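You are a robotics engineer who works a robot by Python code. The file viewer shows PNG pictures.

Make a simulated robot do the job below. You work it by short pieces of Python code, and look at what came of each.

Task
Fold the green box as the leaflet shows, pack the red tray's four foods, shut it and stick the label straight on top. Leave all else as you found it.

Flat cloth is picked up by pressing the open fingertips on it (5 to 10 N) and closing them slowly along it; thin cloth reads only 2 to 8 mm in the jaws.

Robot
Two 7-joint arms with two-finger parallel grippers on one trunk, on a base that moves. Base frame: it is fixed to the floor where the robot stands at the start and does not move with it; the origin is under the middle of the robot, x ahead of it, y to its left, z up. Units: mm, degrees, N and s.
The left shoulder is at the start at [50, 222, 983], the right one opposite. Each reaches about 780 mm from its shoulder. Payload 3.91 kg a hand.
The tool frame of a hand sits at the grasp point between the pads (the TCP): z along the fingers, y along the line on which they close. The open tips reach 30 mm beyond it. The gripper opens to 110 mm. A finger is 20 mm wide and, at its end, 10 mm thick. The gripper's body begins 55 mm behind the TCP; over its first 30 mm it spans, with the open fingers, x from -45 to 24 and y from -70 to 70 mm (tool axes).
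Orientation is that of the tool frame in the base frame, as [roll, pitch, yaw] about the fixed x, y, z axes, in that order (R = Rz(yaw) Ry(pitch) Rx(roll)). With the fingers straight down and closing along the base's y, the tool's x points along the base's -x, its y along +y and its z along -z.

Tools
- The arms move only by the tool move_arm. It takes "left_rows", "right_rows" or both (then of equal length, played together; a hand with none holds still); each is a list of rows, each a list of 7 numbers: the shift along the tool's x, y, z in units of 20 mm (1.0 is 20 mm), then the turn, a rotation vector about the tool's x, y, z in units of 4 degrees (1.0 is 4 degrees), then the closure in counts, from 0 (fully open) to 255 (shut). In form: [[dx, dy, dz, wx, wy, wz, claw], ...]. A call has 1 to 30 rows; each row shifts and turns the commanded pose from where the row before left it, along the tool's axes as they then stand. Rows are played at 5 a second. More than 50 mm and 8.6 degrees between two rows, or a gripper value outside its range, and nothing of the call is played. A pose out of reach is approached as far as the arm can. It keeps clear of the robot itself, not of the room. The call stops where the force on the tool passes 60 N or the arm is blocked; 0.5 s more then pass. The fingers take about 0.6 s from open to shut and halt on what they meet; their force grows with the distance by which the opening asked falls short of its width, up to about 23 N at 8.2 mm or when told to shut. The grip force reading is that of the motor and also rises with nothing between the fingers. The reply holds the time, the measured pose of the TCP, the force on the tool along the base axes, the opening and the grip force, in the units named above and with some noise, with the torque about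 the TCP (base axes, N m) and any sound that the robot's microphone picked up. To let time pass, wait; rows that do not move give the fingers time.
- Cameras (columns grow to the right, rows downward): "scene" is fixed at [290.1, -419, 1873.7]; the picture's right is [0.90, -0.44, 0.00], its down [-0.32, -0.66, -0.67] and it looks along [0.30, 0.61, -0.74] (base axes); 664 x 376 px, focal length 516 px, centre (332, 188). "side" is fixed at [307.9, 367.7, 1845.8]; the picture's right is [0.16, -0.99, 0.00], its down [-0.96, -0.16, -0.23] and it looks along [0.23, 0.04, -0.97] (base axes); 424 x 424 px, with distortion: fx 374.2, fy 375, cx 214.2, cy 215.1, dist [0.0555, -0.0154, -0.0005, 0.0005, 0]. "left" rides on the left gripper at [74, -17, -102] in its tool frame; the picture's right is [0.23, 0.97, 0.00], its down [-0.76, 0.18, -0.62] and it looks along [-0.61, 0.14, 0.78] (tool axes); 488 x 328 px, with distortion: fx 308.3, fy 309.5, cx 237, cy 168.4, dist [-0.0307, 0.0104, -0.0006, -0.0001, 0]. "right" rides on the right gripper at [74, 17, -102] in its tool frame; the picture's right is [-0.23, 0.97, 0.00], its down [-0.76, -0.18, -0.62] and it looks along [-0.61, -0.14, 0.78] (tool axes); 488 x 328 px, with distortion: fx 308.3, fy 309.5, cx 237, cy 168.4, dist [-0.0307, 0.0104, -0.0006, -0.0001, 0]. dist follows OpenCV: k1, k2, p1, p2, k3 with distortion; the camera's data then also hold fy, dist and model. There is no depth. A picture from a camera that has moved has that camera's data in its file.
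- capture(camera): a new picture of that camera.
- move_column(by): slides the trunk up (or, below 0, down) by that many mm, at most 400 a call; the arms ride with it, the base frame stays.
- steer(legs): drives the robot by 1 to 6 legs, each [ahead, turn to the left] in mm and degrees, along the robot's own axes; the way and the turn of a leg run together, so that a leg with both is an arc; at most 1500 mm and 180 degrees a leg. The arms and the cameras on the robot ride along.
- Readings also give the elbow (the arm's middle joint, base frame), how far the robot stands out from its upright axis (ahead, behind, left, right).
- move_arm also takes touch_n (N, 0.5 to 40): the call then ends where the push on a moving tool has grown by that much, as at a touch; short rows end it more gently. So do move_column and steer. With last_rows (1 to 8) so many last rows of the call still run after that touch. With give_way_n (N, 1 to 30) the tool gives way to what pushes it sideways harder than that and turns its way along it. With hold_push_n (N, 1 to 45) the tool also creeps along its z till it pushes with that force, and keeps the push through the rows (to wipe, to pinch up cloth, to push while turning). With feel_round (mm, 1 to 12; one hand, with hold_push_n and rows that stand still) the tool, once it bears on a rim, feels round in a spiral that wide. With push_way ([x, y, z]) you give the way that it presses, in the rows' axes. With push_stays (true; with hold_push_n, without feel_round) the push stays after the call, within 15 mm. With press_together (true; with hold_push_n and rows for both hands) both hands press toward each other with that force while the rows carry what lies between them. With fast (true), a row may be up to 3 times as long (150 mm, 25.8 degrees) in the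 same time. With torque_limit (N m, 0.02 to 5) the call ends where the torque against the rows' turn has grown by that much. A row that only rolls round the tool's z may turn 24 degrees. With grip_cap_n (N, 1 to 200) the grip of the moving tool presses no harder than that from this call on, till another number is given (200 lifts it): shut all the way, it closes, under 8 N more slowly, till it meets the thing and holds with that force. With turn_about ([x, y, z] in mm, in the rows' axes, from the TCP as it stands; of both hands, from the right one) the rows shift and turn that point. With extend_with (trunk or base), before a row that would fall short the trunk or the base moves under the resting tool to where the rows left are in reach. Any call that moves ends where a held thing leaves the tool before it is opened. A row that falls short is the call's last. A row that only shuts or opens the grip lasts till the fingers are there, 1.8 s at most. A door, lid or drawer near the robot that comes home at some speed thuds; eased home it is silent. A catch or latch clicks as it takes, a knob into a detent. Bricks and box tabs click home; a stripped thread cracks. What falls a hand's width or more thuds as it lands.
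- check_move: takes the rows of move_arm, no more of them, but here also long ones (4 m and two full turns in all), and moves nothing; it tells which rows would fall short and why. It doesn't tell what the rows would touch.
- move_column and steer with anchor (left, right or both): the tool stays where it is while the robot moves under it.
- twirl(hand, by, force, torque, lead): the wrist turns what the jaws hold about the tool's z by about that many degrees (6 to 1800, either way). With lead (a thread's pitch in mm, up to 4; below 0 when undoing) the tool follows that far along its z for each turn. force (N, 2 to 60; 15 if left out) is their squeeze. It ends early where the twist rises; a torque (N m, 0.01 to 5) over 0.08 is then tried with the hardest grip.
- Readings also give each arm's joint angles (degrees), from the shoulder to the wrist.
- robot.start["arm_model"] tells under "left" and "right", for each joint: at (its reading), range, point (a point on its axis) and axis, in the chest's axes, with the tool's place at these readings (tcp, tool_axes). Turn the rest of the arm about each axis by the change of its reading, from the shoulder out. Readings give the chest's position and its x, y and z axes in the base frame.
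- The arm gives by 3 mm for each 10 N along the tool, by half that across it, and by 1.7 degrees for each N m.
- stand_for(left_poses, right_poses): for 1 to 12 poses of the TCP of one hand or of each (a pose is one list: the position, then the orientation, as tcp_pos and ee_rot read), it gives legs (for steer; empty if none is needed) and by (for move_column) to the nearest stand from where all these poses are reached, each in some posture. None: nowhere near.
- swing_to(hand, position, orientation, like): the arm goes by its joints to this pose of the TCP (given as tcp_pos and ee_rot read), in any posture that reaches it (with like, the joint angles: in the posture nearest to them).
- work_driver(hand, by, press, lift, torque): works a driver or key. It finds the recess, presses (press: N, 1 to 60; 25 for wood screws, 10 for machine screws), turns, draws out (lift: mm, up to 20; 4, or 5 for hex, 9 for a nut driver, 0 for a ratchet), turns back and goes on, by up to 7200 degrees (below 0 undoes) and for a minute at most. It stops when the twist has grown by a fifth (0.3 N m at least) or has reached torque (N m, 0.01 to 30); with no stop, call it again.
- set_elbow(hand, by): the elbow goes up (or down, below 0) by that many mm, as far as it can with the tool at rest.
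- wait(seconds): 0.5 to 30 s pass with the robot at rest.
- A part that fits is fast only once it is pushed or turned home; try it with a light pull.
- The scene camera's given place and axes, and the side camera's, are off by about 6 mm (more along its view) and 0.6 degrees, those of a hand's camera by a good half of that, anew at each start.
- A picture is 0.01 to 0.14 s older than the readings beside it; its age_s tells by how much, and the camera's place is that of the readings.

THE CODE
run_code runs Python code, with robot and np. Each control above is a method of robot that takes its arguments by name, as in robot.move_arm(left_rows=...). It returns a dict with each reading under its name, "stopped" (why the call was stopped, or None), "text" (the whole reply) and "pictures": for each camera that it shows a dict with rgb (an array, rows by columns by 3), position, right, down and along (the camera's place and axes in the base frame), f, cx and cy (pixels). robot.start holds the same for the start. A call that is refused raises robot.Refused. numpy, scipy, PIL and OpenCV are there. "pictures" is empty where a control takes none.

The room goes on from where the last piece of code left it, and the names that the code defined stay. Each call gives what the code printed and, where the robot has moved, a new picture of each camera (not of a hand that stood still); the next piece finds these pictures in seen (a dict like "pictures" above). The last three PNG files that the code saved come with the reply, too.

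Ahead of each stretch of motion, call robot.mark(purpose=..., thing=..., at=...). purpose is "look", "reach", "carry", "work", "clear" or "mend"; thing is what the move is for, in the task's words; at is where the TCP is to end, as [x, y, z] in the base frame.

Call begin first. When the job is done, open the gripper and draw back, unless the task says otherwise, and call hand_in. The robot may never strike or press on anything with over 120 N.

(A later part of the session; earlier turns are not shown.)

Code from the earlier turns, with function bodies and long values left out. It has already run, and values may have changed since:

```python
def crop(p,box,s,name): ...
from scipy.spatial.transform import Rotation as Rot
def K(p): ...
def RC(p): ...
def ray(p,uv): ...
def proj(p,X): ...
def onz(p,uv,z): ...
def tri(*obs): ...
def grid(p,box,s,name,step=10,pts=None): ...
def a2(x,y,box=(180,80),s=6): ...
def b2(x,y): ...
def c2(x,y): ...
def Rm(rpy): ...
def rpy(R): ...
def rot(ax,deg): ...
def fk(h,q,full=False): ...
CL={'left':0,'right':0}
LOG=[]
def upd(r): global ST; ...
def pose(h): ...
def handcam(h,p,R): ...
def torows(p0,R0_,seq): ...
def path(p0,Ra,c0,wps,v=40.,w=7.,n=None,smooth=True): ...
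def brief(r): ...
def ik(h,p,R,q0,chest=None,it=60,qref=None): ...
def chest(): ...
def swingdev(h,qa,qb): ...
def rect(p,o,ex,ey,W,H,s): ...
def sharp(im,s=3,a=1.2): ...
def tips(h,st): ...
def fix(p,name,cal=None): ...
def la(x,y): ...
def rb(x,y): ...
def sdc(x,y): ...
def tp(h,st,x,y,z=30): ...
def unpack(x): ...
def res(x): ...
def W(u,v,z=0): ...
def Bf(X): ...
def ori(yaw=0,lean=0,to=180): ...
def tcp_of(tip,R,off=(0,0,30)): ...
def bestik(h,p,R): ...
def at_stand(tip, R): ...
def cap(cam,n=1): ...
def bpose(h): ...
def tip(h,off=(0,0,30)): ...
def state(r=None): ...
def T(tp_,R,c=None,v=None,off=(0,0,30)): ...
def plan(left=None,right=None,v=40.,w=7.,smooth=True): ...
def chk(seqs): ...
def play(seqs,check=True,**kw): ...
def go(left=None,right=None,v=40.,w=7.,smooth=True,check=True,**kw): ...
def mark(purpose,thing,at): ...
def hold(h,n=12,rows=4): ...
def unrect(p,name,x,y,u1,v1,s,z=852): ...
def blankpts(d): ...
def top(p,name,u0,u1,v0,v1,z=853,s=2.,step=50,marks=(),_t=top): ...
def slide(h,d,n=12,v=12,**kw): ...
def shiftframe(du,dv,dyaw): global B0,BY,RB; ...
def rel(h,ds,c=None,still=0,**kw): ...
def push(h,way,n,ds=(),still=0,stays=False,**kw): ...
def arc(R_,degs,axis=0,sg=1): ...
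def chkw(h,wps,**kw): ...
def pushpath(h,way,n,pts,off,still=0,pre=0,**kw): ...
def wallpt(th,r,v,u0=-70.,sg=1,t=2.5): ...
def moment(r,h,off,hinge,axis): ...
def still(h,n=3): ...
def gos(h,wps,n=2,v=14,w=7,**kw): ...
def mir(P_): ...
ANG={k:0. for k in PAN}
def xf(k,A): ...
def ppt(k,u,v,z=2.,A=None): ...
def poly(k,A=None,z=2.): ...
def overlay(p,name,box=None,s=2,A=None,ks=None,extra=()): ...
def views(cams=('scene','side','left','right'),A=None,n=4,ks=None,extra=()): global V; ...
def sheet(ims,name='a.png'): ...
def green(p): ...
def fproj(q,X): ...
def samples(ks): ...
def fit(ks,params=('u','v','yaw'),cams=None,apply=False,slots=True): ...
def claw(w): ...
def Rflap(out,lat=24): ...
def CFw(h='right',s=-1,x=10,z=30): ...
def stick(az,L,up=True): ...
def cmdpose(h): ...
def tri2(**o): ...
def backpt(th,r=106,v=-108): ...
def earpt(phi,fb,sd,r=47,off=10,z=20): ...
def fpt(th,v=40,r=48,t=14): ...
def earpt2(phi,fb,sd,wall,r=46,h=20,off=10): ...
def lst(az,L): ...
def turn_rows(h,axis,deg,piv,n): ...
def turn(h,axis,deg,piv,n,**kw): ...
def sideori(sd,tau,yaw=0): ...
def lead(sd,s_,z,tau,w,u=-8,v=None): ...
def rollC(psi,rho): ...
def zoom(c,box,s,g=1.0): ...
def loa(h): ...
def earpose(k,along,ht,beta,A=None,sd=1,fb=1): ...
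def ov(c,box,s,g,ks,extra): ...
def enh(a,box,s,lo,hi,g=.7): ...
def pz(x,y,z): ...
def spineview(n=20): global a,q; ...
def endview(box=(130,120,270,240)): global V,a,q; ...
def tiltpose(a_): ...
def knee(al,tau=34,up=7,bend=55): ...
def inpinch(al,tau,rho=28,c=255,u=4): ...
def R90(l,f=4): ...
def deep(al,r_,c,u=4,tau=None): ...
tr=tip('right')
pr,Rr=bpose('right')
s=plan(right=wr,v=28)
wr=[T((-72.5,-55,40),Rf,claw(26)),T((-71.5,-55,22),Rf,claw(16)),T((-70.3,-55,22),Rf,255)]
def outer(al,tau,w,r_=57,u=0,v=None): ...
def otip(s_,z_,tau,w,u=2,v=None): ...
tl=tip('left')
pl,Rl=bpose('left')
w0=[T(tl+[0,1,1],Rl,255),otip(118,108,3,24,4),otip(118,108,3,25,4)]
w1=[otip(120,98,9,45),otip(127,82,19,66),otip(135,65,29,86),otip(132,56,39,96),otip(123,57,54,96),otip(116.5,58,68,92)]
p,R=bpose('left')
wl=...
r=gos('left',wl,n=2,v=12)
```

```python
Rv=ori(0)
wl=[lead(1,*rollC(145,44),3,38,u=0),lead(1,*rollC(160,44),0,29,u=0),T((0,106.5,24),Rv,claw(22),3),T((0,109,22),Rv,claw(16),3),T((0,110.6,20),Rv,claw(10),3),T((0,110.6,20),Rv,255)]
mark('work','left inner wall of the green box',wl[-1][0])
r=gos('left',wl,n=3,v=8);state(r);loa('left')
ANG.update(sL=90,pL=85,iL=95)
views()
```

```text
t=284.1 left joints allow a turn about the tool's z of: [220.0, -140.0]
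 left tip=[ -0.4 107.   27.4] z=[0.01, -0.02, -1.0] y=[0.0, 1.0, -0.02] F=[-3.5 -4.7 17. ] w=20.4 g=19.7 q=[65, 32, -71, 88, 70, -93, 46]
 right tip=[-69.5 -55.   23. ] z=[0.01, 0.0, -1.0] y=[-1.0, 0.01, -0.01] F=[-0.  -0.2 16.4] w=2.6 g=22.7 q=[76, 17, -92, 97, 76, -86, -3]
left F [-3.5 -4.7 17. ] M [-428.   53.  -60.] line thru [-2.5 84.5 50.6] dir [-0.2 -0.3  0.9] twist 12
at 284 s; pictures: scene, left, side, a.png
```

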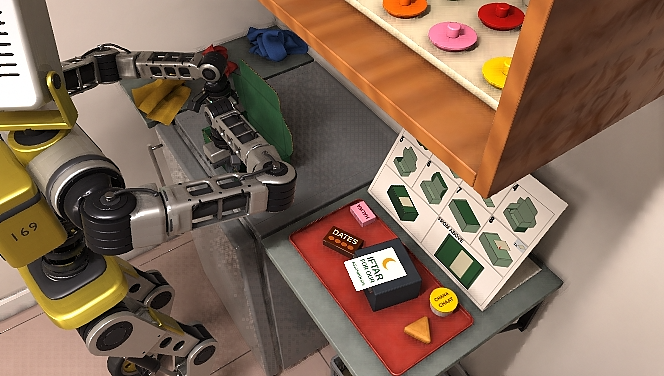

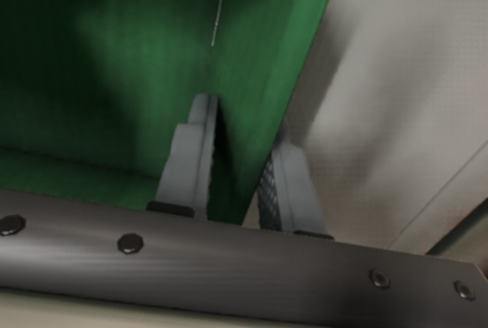

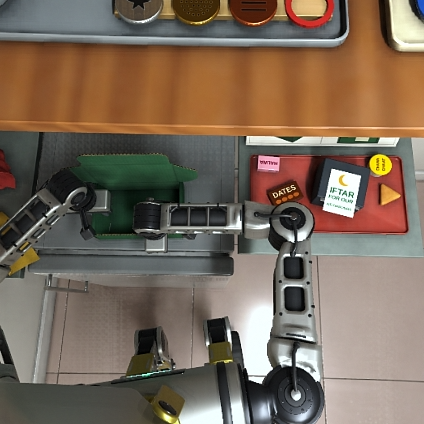

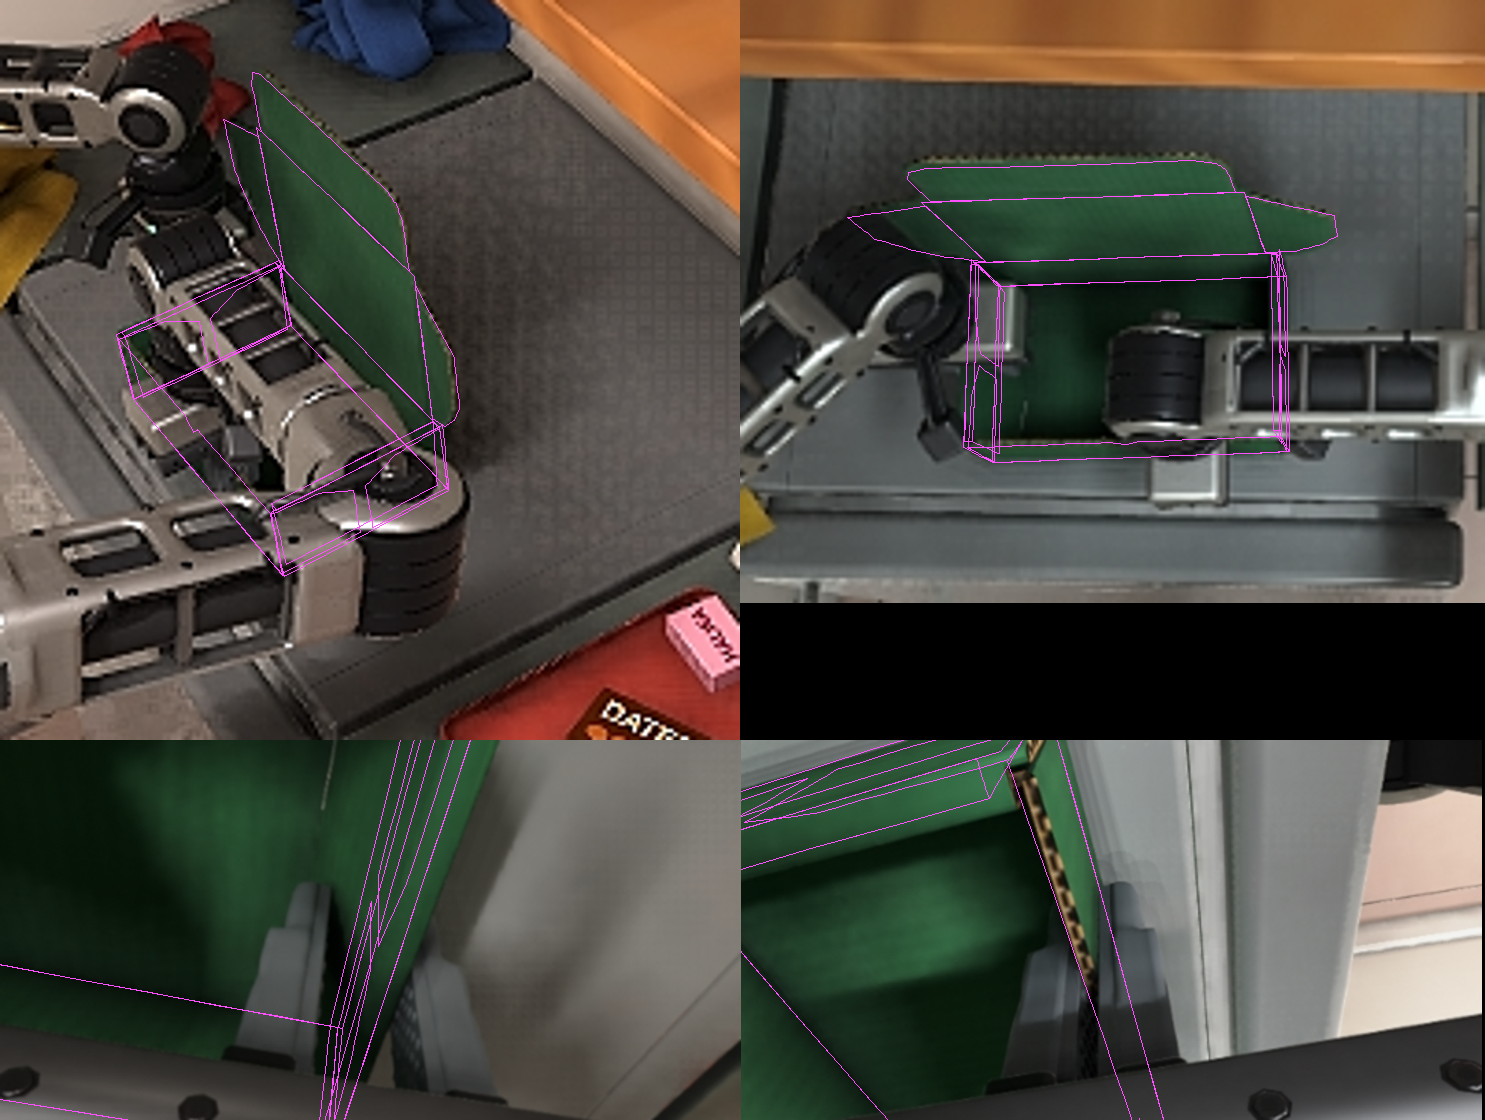

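```python
r=rel('left',[(0,-1,4),(0,-1,4),(0,0,3),(0,0,3)],still=2);state(r);loa('left')
views()
```

```text
t=286.1 left joints allow a turn about the tool's z of: [220.0, -140.0]
 left tip=[  0.3 111.7  31. ] z=[-0.0, 0.01, -1.0] y=[-0.0, 1.0, 0.01] F=[ 0.7  6.3 -2. ] w=8.6 g=22.5 q=[66, 32, -71, 88, 69, -95, 46]
 right tip=[-69.1 -54.9  22.9] z=[0.01, 0.01, -1.0] y=[-1.0, 0.01, -0.01] F=[-1.8 -2.1 18.7] w=2.6 g=23.1 q=[76, 17, -92, 98, 76, -86, -2]
left F [ 0.7  6.3 -2. ] M [  71. -106. -110.] line thru [-20.3 110.2  49.1] dir [ 0.1  0.9 -0.3] twist -59
at 286 s; pictures: scene, left, side, a.png
```

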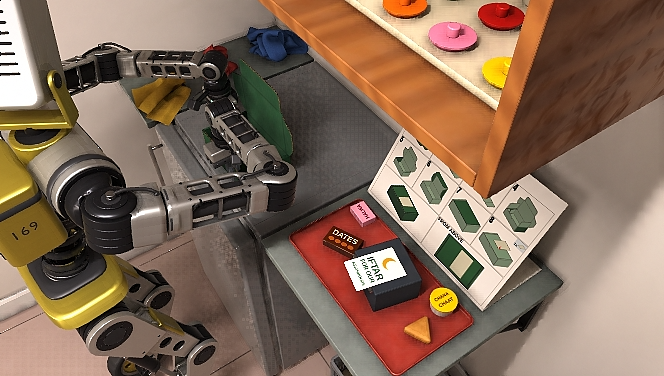

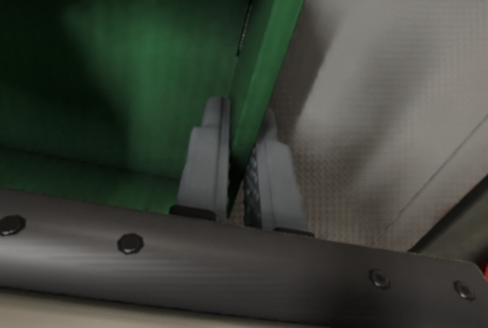

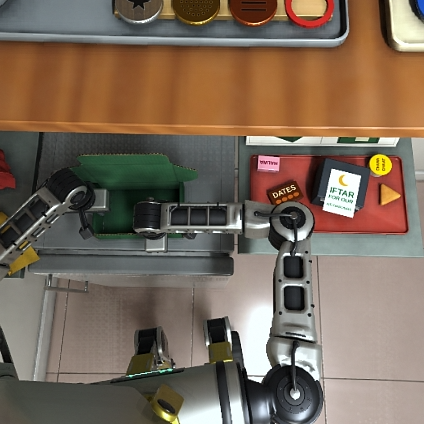

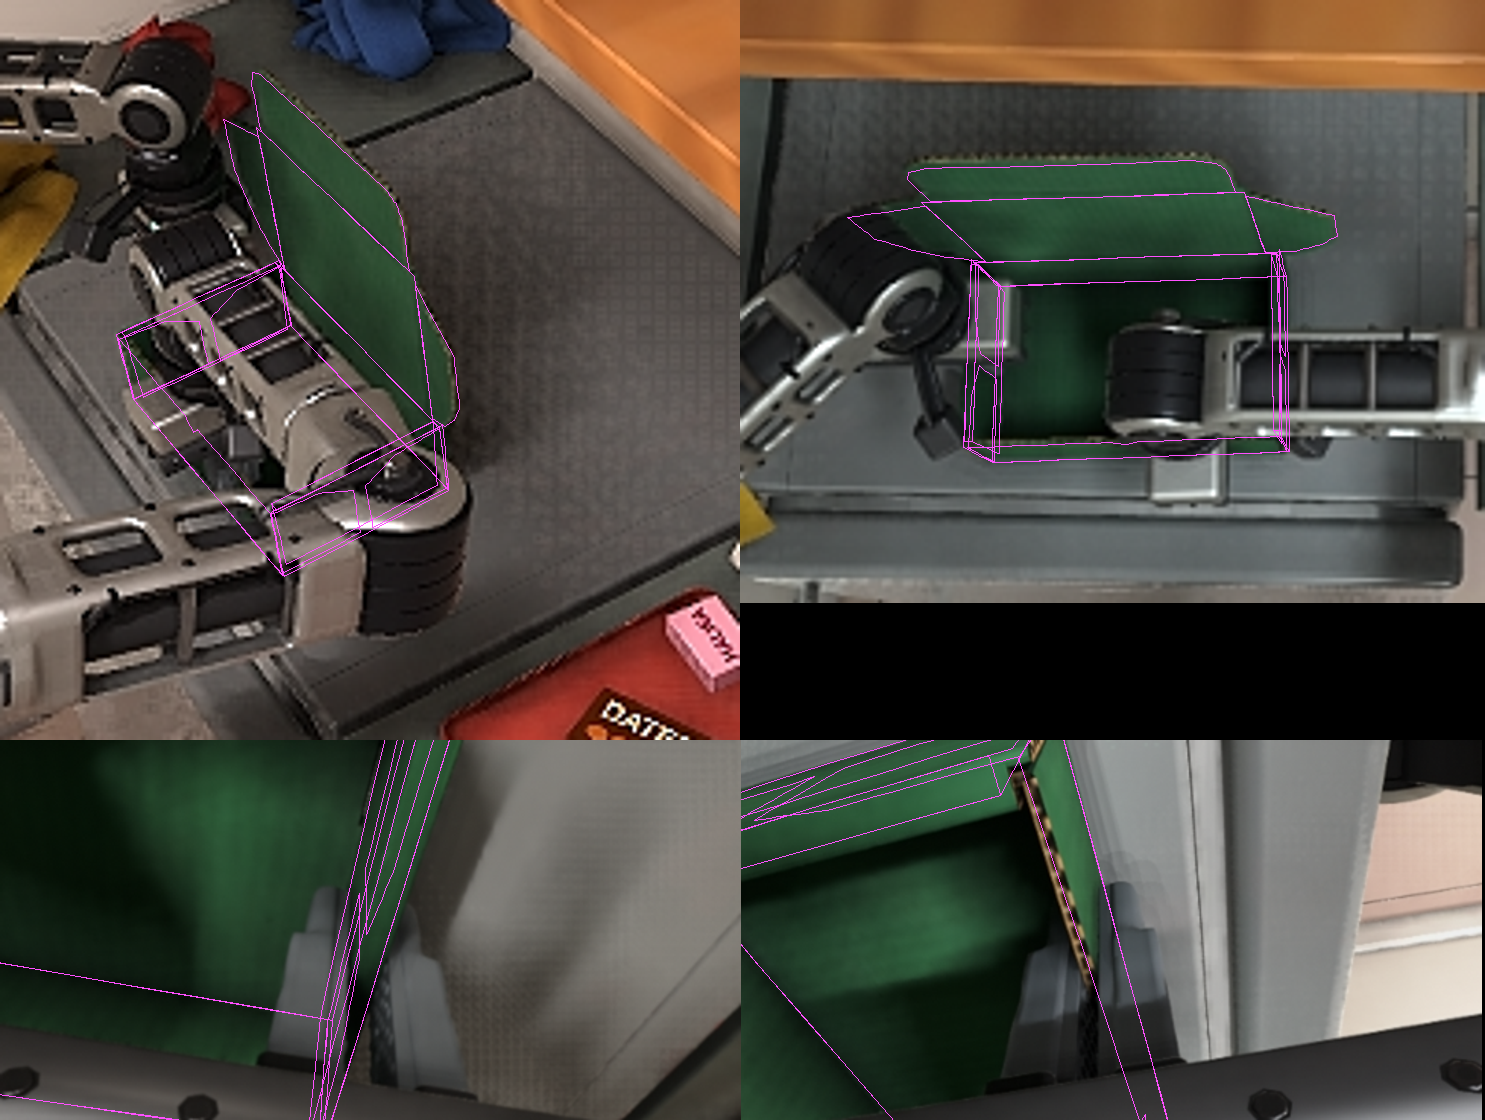

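```python
print(LOG[-1]['text'][-200:], [l for x in LOG[-4:] for l in x['text'].split('\n') if 'heard' in l])
Vl=cap('left',30);a=Vl['rgb'].astype(float);q=fix(Vl,'left');print(Bf(q['position']))
sheet([enh(a,(200,0,320,120),6,0,70,.7),enh(cap('side',20)['rgb'].astype(float),(80,180,130,245),11,0,140,.6)])
```

```text
2.1, 421.3, 17.2]
stands out: [530.0, 293.0, 434.0, 344.0]
chest position: [72.2, 420.5, 1188.2]
chest axes: [[0.9548, 0.2972, 0.0011], [-0.2972, 0.9548, -0.0004], [-0.0012, 0.0, 1.0]]
stops so far: 2 []
[-73.5  94.4 161.5]
at 286 s; pictures: a.png
```

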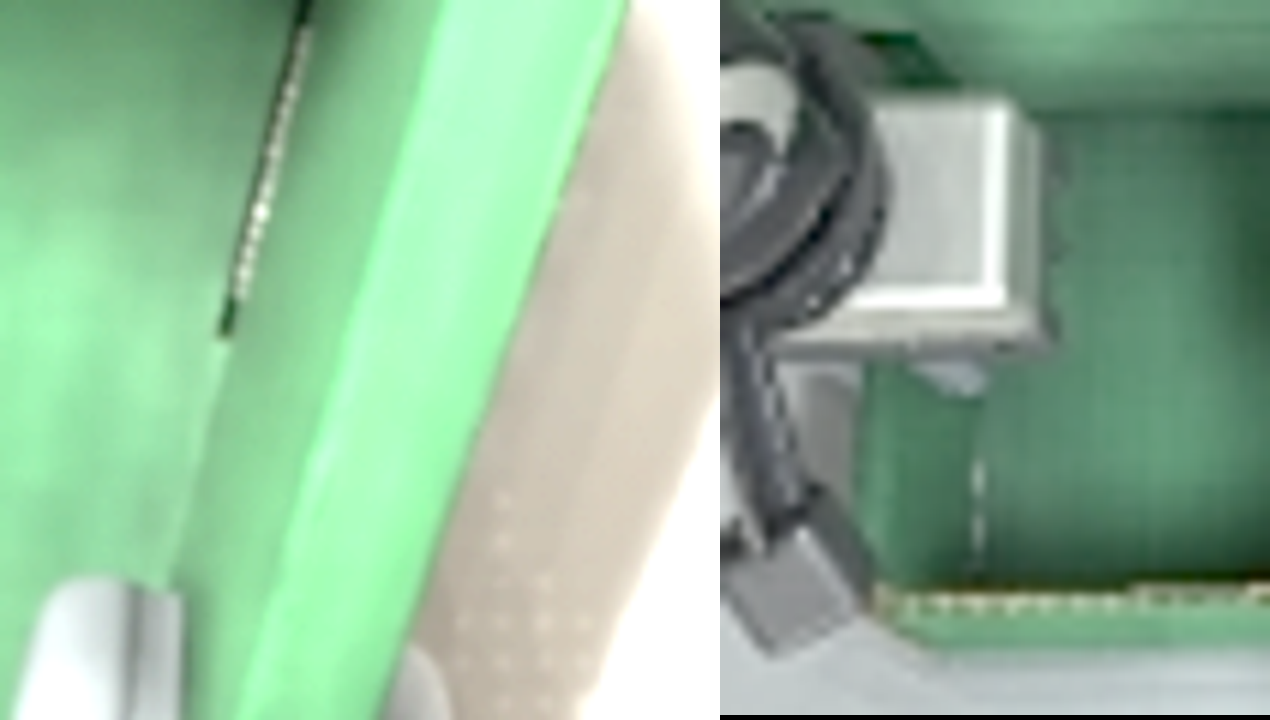

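```python
CL['left']=claw(7.5)
r=rel('left',[(0,1,0),(0,1,0)],still=2);state(r)
r=rel('left',[(0,0,-4)]*3);state(r)
CL['left']=255
r=rel('left',[(0,0,-3)]*3,still=2);state(r);loa('left')
Vl=cap('left',20);a=Vl['rgb'].astype(float)
sheet([enh(a,(200,0,320,120),6,0,140,.7)])
```

```text
t=287.0 left joints allow a turn about the tool's z of: [220.0, -140.0]
 left tip=[ -0.8 113.3  30.7] z=[0.0, 0.0, -1.0] y=[0.0, 1.0, 0.0] F=[ 0.   2.1 -2.2] w=9.4 g=5.7 q=[66, 32, -71, 88, 69, -95, 46]
 right tip=[-69.2 -54.9  22.9] z=[0.01, 0.01, -1.0] y=[-1.0, 0.01, -0.01] F=[-3.  -2.2 18.1] w=2.6 g=22.7 q=[76, 17, -92, 98, 76, -86, -2]
t=288.0 left joints allow a turn about the tool's z of: [220.0, -140.0] | heard: click, click
 left tip=[ -0.8 113.2  24. ] z=[0.0, 0.0, -1.0] y=[0.0, 1.0, 0.0] F=[0.8 2.2 6.7] w=9.7 g=6.6 q=[65, 32, -71, 88, 68, -94, 45]
 right tip=[-69.1 -55.1  22.9] z=[0.01, 0.0, -1.0] y=[-1.0, 0.0, -0.01] F=[-0.4 -0.7 19. ] w=2.6 g=23.7 q=[76, 17, -92, 97, 76, -86, -3]
t=289.1 left joints allow a turn about the tool's z of: [220.0, -140.0]
 left tip=[ -0.8 113.2  23.6] z=[0.0, 0.01, -1.0] y=[-0.0, 1.0, 0.01] F=[-3.7  5.8 23.5] w=9.1 g=23.2 q=[65, 32, -71, 88, 68, -94, 46]
 right tip=[-69.1 -54.9  22.9] z=[0.01, 0.01, -1.0] y=[-1.0, 0.01, -0.01] F=[ 1.9 -0.6 16.6] w=2.6 g=23.0 q=[76, 17, -92, 97, 76, -86, -3]
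left F [-3.7  5.8 23.5] M [ 231.  138. -170.] line thru [ -7.9 121.   50.5] dir [-0.1  0.2  1. ] twist -166
at 289 s; pictures: scene, left, side, a.png
```

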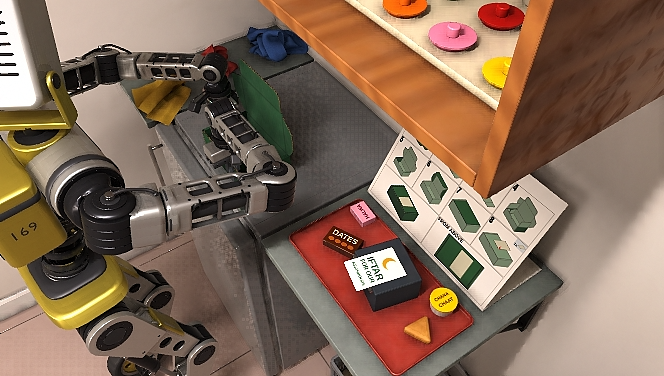

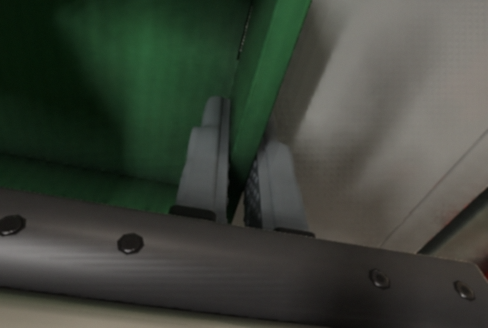

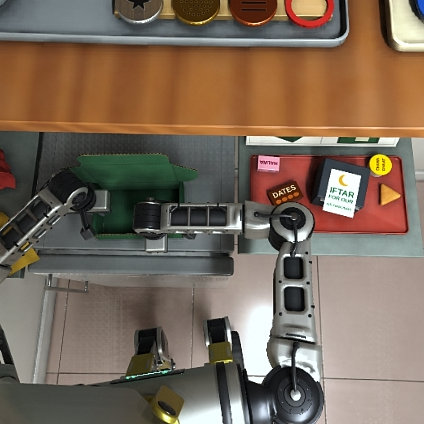

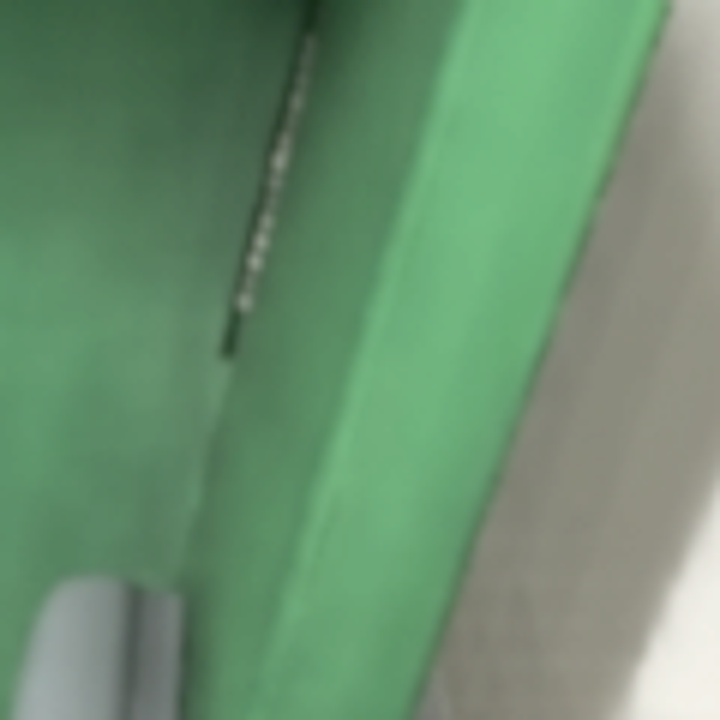

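```python
ANG.update(sL=90,pL=85,iL=95)
def flapT(sd,beta,rho=43,z=112,tau=55,gap=0):
    b=np.radians(beta);K=np.array([70,103])+rho*np.array([-np.sin(b),np.cos(b)])+(1.2+gap)*np.array([np.cos(b),np.sin(b)])
    return T((K[0]+8*np.tanh(3*np.cos(b)),sd*(K[1]+5.5),z),sideori(sd,tau),255)
tl=tip('left');pl,Rl=bpose('left')
wl=[T(tl+[0,-1,1],Rl,255),T(tl+[0,-1,2],Rl,claw(26)),T(tl+[0,-1,6],Rl,claw(27),6),T((-2,114,82),sideori(1,8),claw(26),22),T((25,180,112),sideori(1,38),255),T((80,190,114),sideori(1,55),255),flapT(1,0,gap=10)+(16,)]
print(chkw('left',wl,v=30))
mark('reach','left lid flap of the green box',wl[-1][0])
r=gos('left',wl,n=1,v=30);state(r)
views()
```

```text
(15, 'every row is in reach')
t=292.6 left joints allow a turn about the tool's z of: [170.0, -180.0]
 left tip=[ 85.6 150.8 110.7] z=[0.0, -0.83, -0.56] y=[-0.01, 0.56, -0.83] F=[-0.  -0.2 -0.8] w=0.0 g=18.4 q=[67, 27, -46, 36, 107, -95, -2]
 right tip=[-69.1 -54.8  22.9] z=[0.01, 0.01, -1.0] y=[-1.0, 0.01, -0.01] F=[-2.2 -2.2 18.4] w=2.6 g=23.4 q=[76, 17, -92, 98, 76, -86, -3]
at 293 s; pictures: scene, left, side, a.png
```

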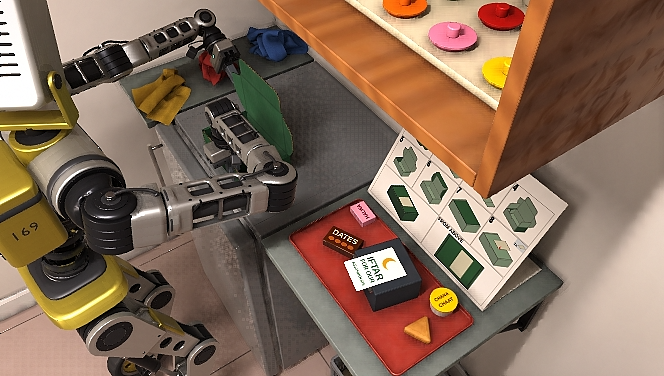

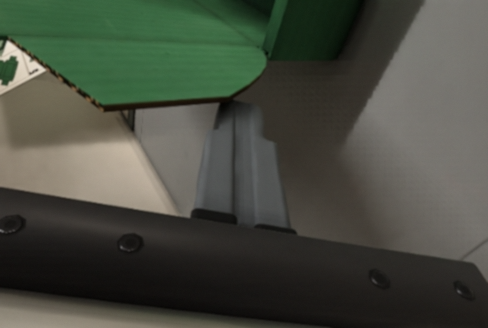

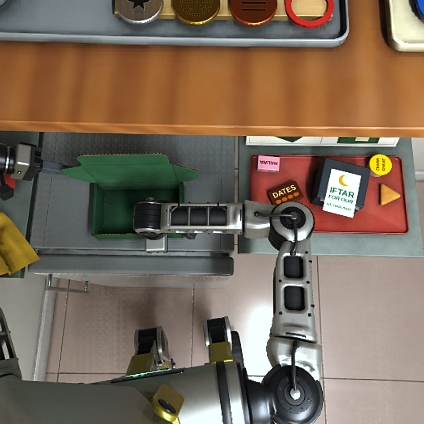

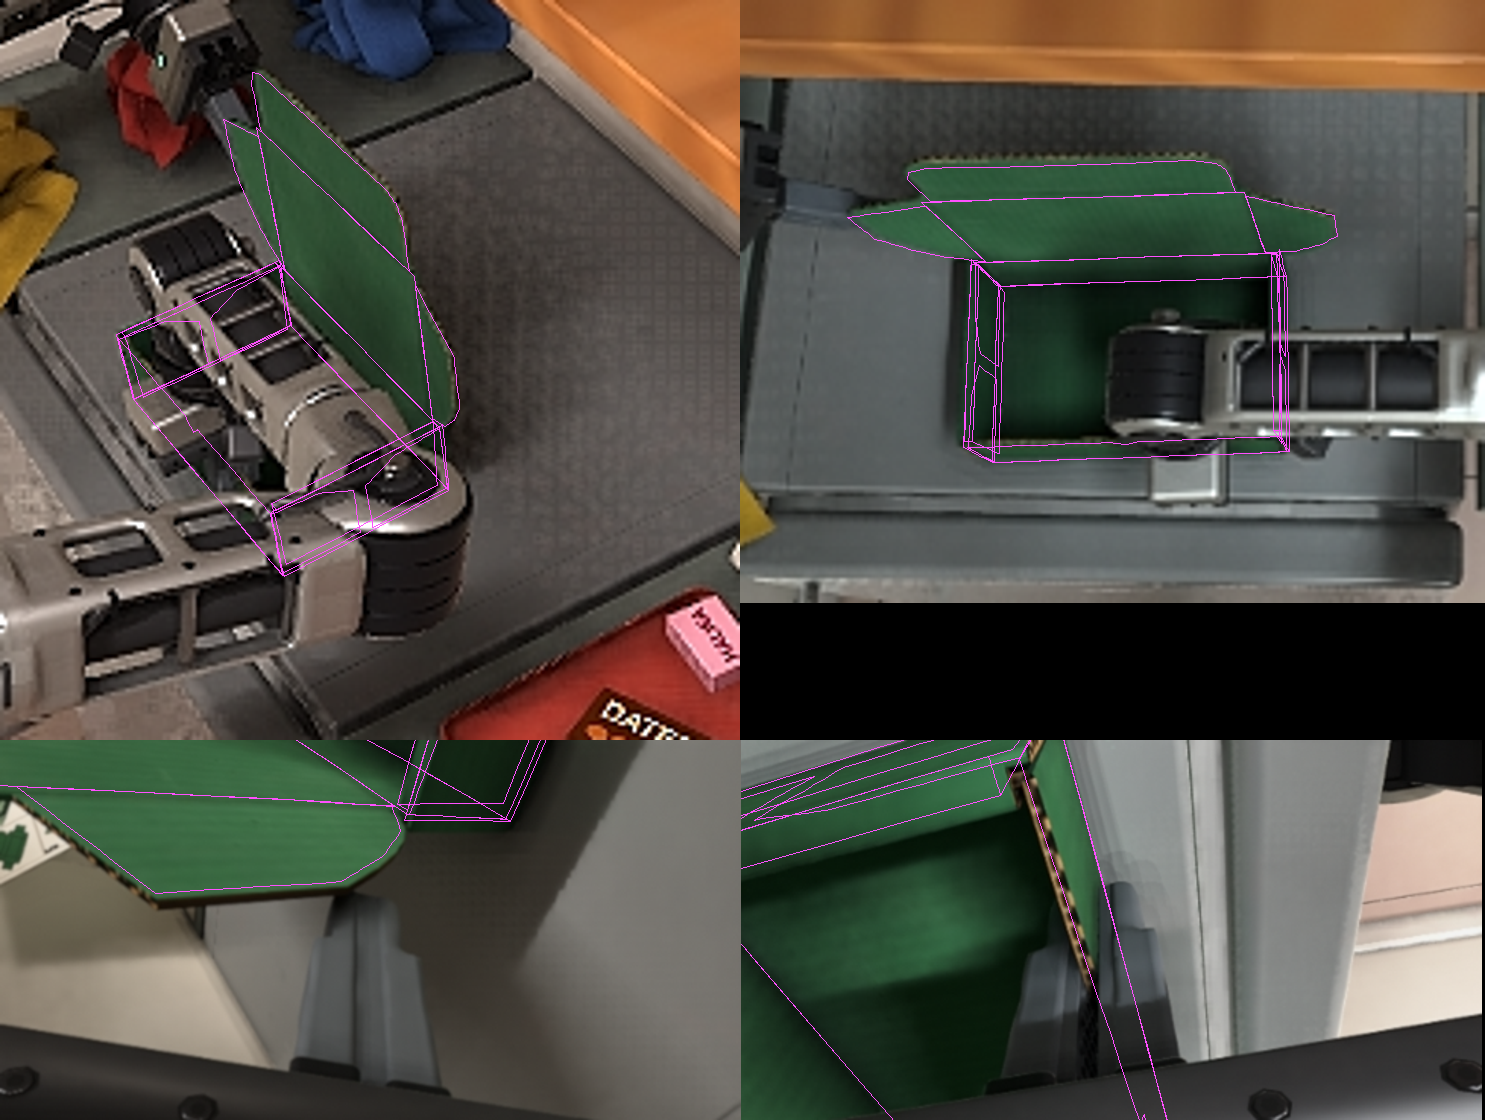

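```python
shiftframe(0,2,0)
wl=[flapT(1,b,rho=41) for b in (8,25,45,65,85)]
mark('work','left lid flap of the green box',flapT(1,142)[0])
r=gos('left',wl,n=1,v=12);state(r)
ANG.update(fL=85)
views()
```

```text
t=294.2 left joints allow a turn about the tool's z of: [180.0, -160.0]
 left tip=[ 34.2 115.6 113.9] z=[-0.0, -0.82, -0.58] y=[-0.0, 0.58, -0.82] F=[ 1.8  3.2 -1.2] w=0.0 g=17.4 q=[56, 38, -46, 68, 111, -86, 13]
 right tip=[-69.7 -56.8  22.8] z=[0.01, 0.01, -1.0] y=[-1.0, 0.0, -0.01] F=[-3.7 -2.5 19.2] w=2.6 g=22.7 q=[76, 17, -92, 98, 76, -85, -3]
at 294 s; pictures: scene, left, side, a.png
```

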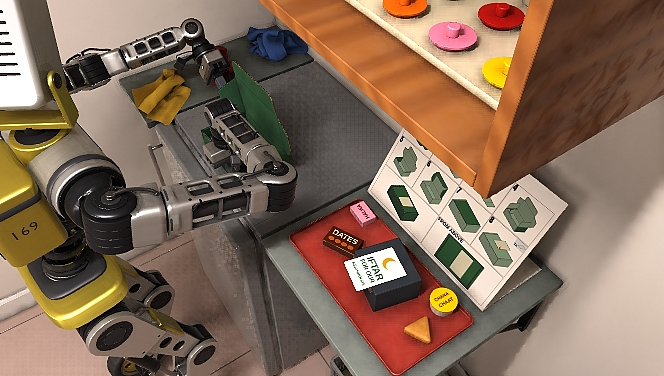

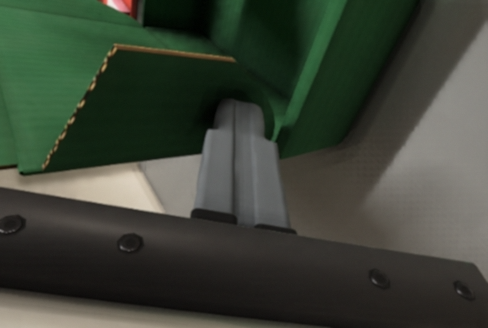

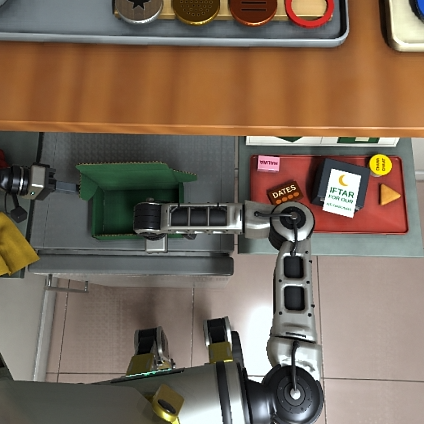

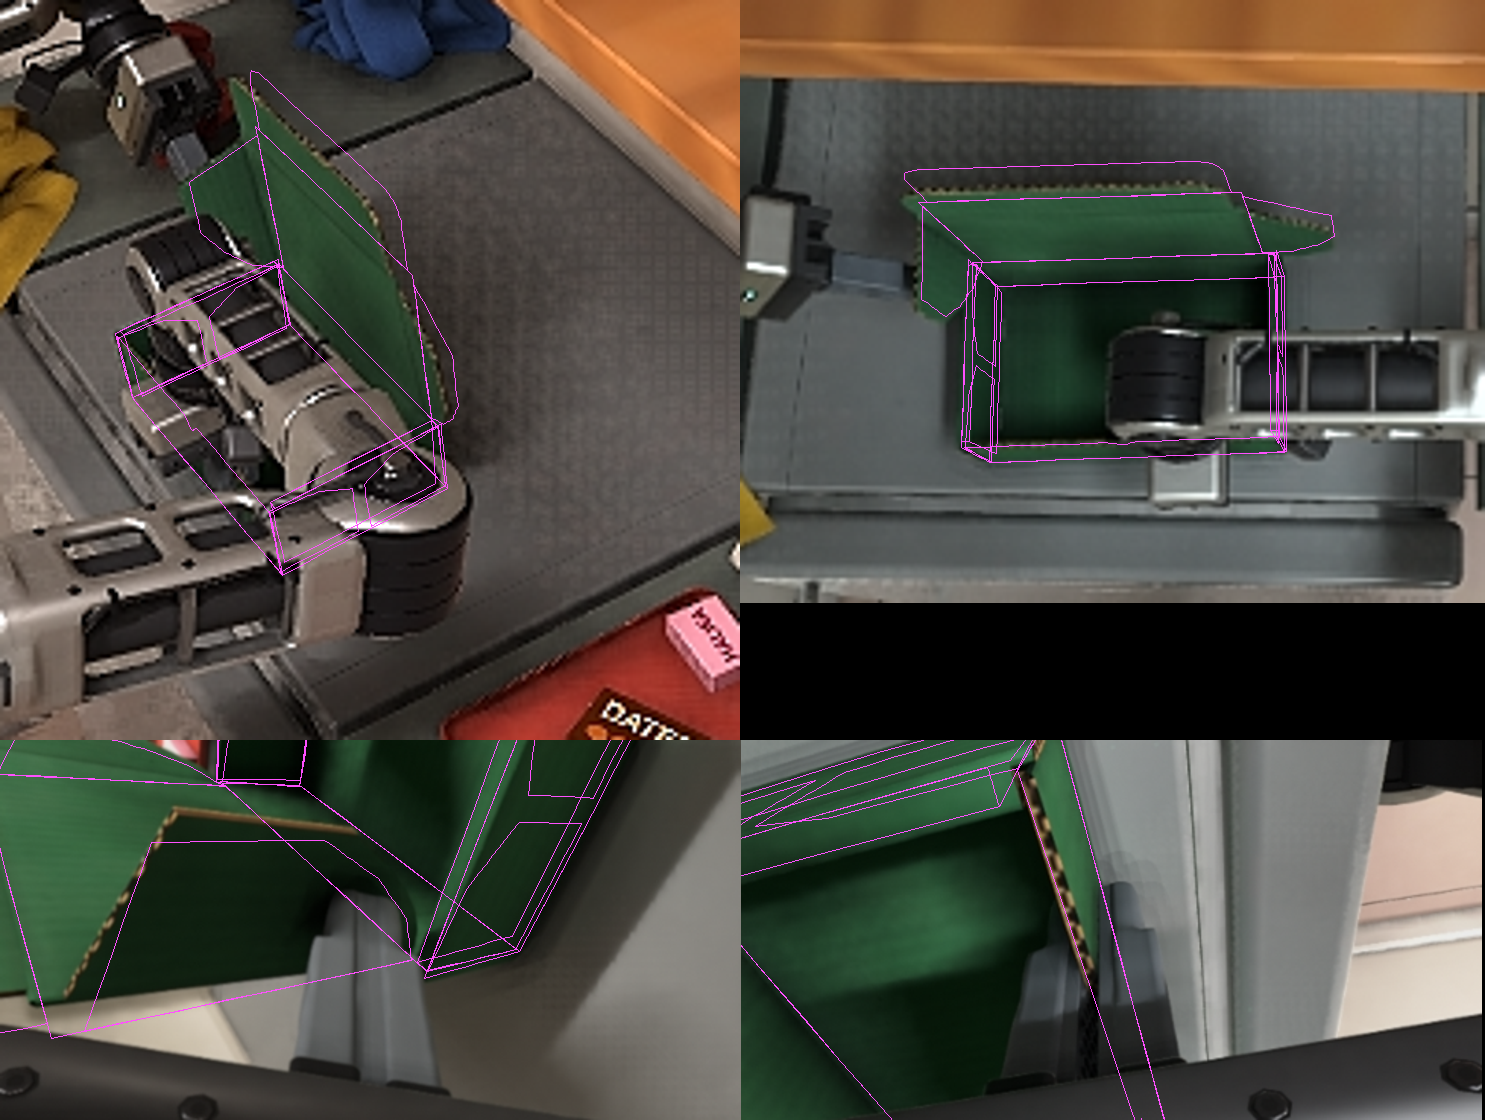

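```python
wl=[flapT(1,b,rho=41) for b in (105,125,144)]
r=gos('left',wl,n=1,v=11);state(r)
ANG.update(fL=135,lid=-4)
views(('scene','side','left'))
```

```text
t=295.3 left joints allow a turn about the tool's z of: [190.0, -160.0]
 left tip=[ 36.2  77.9 112.4] z=[-0.0, -0.82, -0.57] y=[0.01, 0.57, -0.82] F=[-0.6  1.8  0. ] w=0.0 g=18.2 q=[55, 35, -46, 70, 109, -83, 15]
 right tip=[-68.9 -56.9  22.8] z=[0.0, 0.01, -1.0] y=[-1.0, 0.01, 0.0] F=[ 0.3 -3.2 18.9] w=2.6 g=23.4 q=[76, 17, -92, 97, 76, -86, -3]
at 295 s; pictures: scene, left, side, a.png
```

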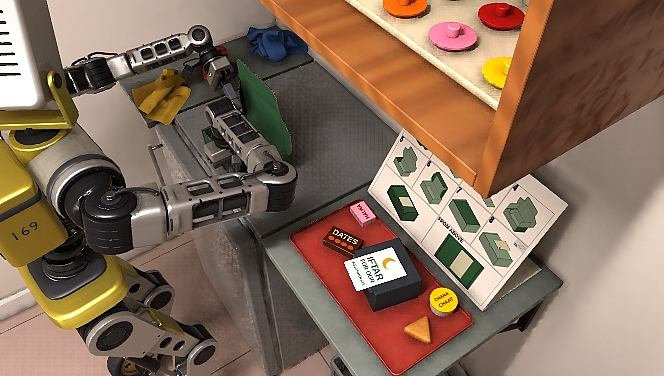

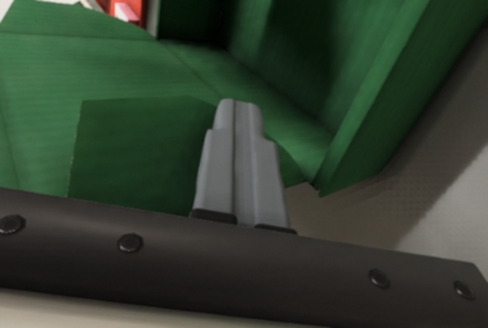

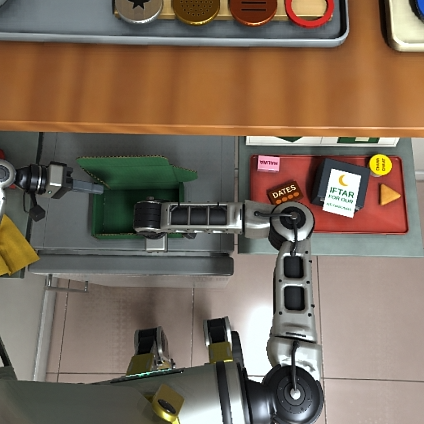

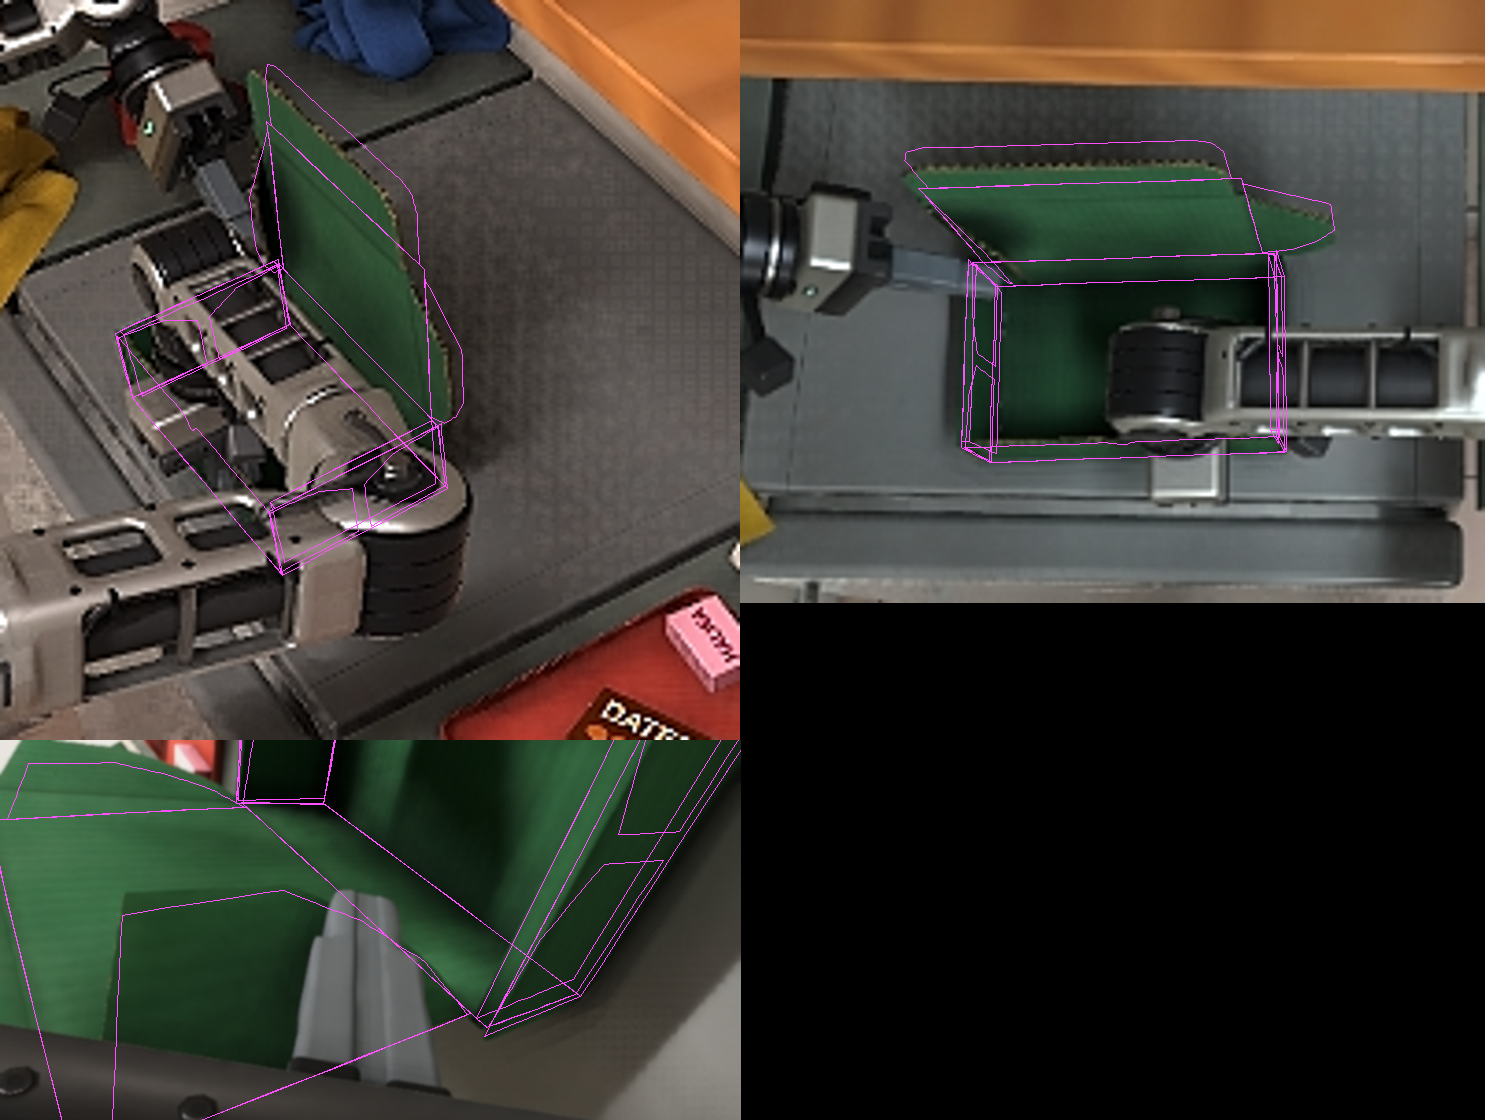

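```python
Rm=ori(-90)
wl=[T((22,112,112),sideori(1,55),255,14),T((-10,128,114),sideori(1,48),255,16),T((-48,105,112),ori(-35,28,90),claw(10)),T((-69,22,92),Rm,claw(28)),T((-71,12,74),Rm,claw(28),14)]
tr=tip('right');pr,Rr=bpose('right')
wr=[T(tr+[0,0,1],Rr,255),T(tr+[0,0,2],Rr,claw(24)),T(tr+[0,0,5],Rr,claw(25),6),T((-70,-62,84),Rr,claw(24),26),T((-50,-150,108),ori(50,22,-90),255),T((20,-190,114),ori(10,48,-90),255),T((78,-188,114),sideori(-1,55),255),flapT(-1,7,rho=41,gap=10)+(16,)]
s=plan(left=wl,right=wr,v=30,w=8);print(len(s['left']),chk(s))
for i in range(0,len(s['left']),2): print(i,(s['left'][i][0]).round(),(s['right'][i][0]).round())
```

```text
Traceback (most recent call last):
  File "code148", line 3, in <module>
    tr=tip('right');pr,Rr=bpose('right')
  File "code25", line 15, in tip
    p,R=bpose(h);return p+R@np.array(off,float)
        ~~~~~^^^
  File "code25", line 8, in bpose
    p,R=pose(h);return Bf(p),RB.T@R
        ~~~~^^^
  File "code6", line 8, in pose
    def pose(h): return np.array(ST[h+'_tcp_pos'],float),Rm(ST[h+'_ee_rot'])
                                                         ~~^^^^^^^^^^^^^^^^^
TypeError: 'numpy.ndarray' object is not callable
at 295 s; pictures: none, as the robot has not moved
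```

```python
RL90=ori(-90)
def Rm(rpy): return Rot.from_euler('xyz',rpy,degrees=True).as_matrix()
state()
wl=[T((22,112,112),sideori(1,55),255,14),T((-10,128,114),sideori(1,48),255,16),T((-48,105,112),ori(-35,28,90),claw(10)),T((-69,22,92),RL90,claw(28)),T((-71,12,74),RL90,claw(28),14)]
tr=tip('right');pr,Rr=bpose('right')
wr=[T(tr+[0,0,1],Rr,255),T(tr+[0,0,2],Rr,claw(24)),T(tr+[0,0,5],Rr,claw(25),6),T((-70,-62,84),Rr,claw(24),26),T((-50,-150,108),ori(50,22,-90),255),T((20,-190,114),ori(10,48,-90),255),T((78,-188,114),sideori(-1,55),255),flapT(-1,7,rho=41,gap=10)+(16,)]
s=plan(left=wl,right=wr,v=30,w=8);print(len(s['left']),chk(s))
for i in range(0,len(s['left']),2): print(i,(s['left'][i][0]).round(),(s['right'][i][0]).round())
```

```text
left tip=[ 36.2  77.9 112.4] z=[-0.0, -0.82, -0.57] y=[0.01, 0.57, -0.82] F=[-0.6  1.8  0. ] w=0.0 g=18.2 q=[55, 35, -46, 70, 109, -83, 15]
 right tip=[-68.9 -56.9  22.8] z=[0.0, 0.01, -1.0] y=[-1.0, 0.01, 0.0] F=[ 0.3 -3.2 18.9] w=2.6 g=23.4 q=[76, 17, -92, 97, 76, -86, -3]
21 every row is in reach
0 [ 34. 117. 129.] [-69. -57.  54.]
2 [ 21. 137. 129.] [-69. -58.  67.]
4 [ -6. 150. 133.] [-70. -64. 116.]
6 [-24. 146. 136.] [-66. -94. 128.]
8 [-39. 134. 138.] [ -58. -137.  134.]
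10 [-48. 118. 138.] [ -47. -167.  136.]
12 [-55.  98. 137.] [ -30. -190.  135.]
14 [-61.  72. 135.] [  -5. -207.  135.]
16 [-65.  46. 130.] [  31. -212.  134.]
18 [-68.  25. 123.] [  80. -211.  131.]
20 [-71.  12. 104.] [  84. -175.  129.]
at 295 s; pictures: scene, side
```

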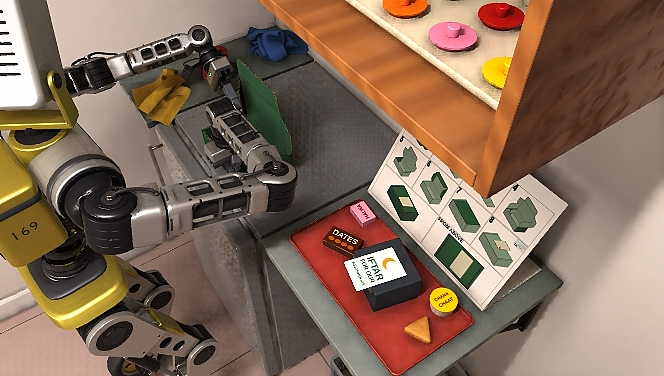

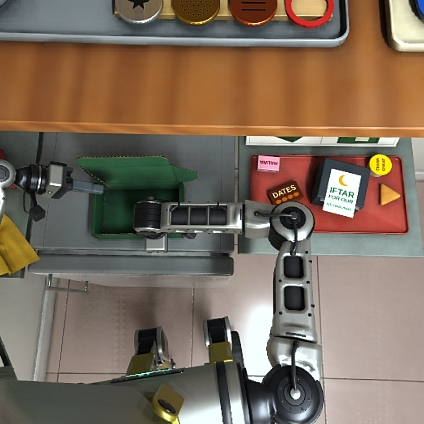

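```python
def opengrip(h,w):
    CL[h]=claw(w);return upd(robot.move_arm(**{h+'_rows':[[0,0,0,0,0,0,CL[h]]]}))
mark('clear','left lid flap of the green box',wl[1][0])
r=go(left=wl[:2],right=wr[:1],v=30)
r=opengrip('right',24)
mark('reach','right lid flap of the green box',wr[-1][0])
s=plan(left=wl[2:],right=wr[3:],v=30,w=8)
for h in s: s[h]+=[s[h][-1]]
r=play(s);state(r)
ANG.update(fL=68,lid=1,fR=8)
views()
```

```text
t=302.5 left joints allow a turn about the tool's z of: [150.0, -190.0] | right joints allow a turn about the tool's z of: [170.0, -200.0]
 left tip=[-72.3  12.3  73.8] z=[0.0, 0.01, -1.0] y=[1.0, -0.0, -0.0] F=[-0.1 -0.1 -0.7] w=28.1 g=0.1 q=[71, 25, -76, 105, 75, -100, -20]
 right tip=[  85.1 -149.5  109.7] z=[-0.0, 0.82, -0.58] y=[-0.0, 0.58, 0.82] F=[ 0.8 -0.1  0.7] w=0.0 g=18.7 q=[64, 44, -66, 76, 120, -63, 22]
at 303 s; pictures: scene, right, left, side, a.png
```

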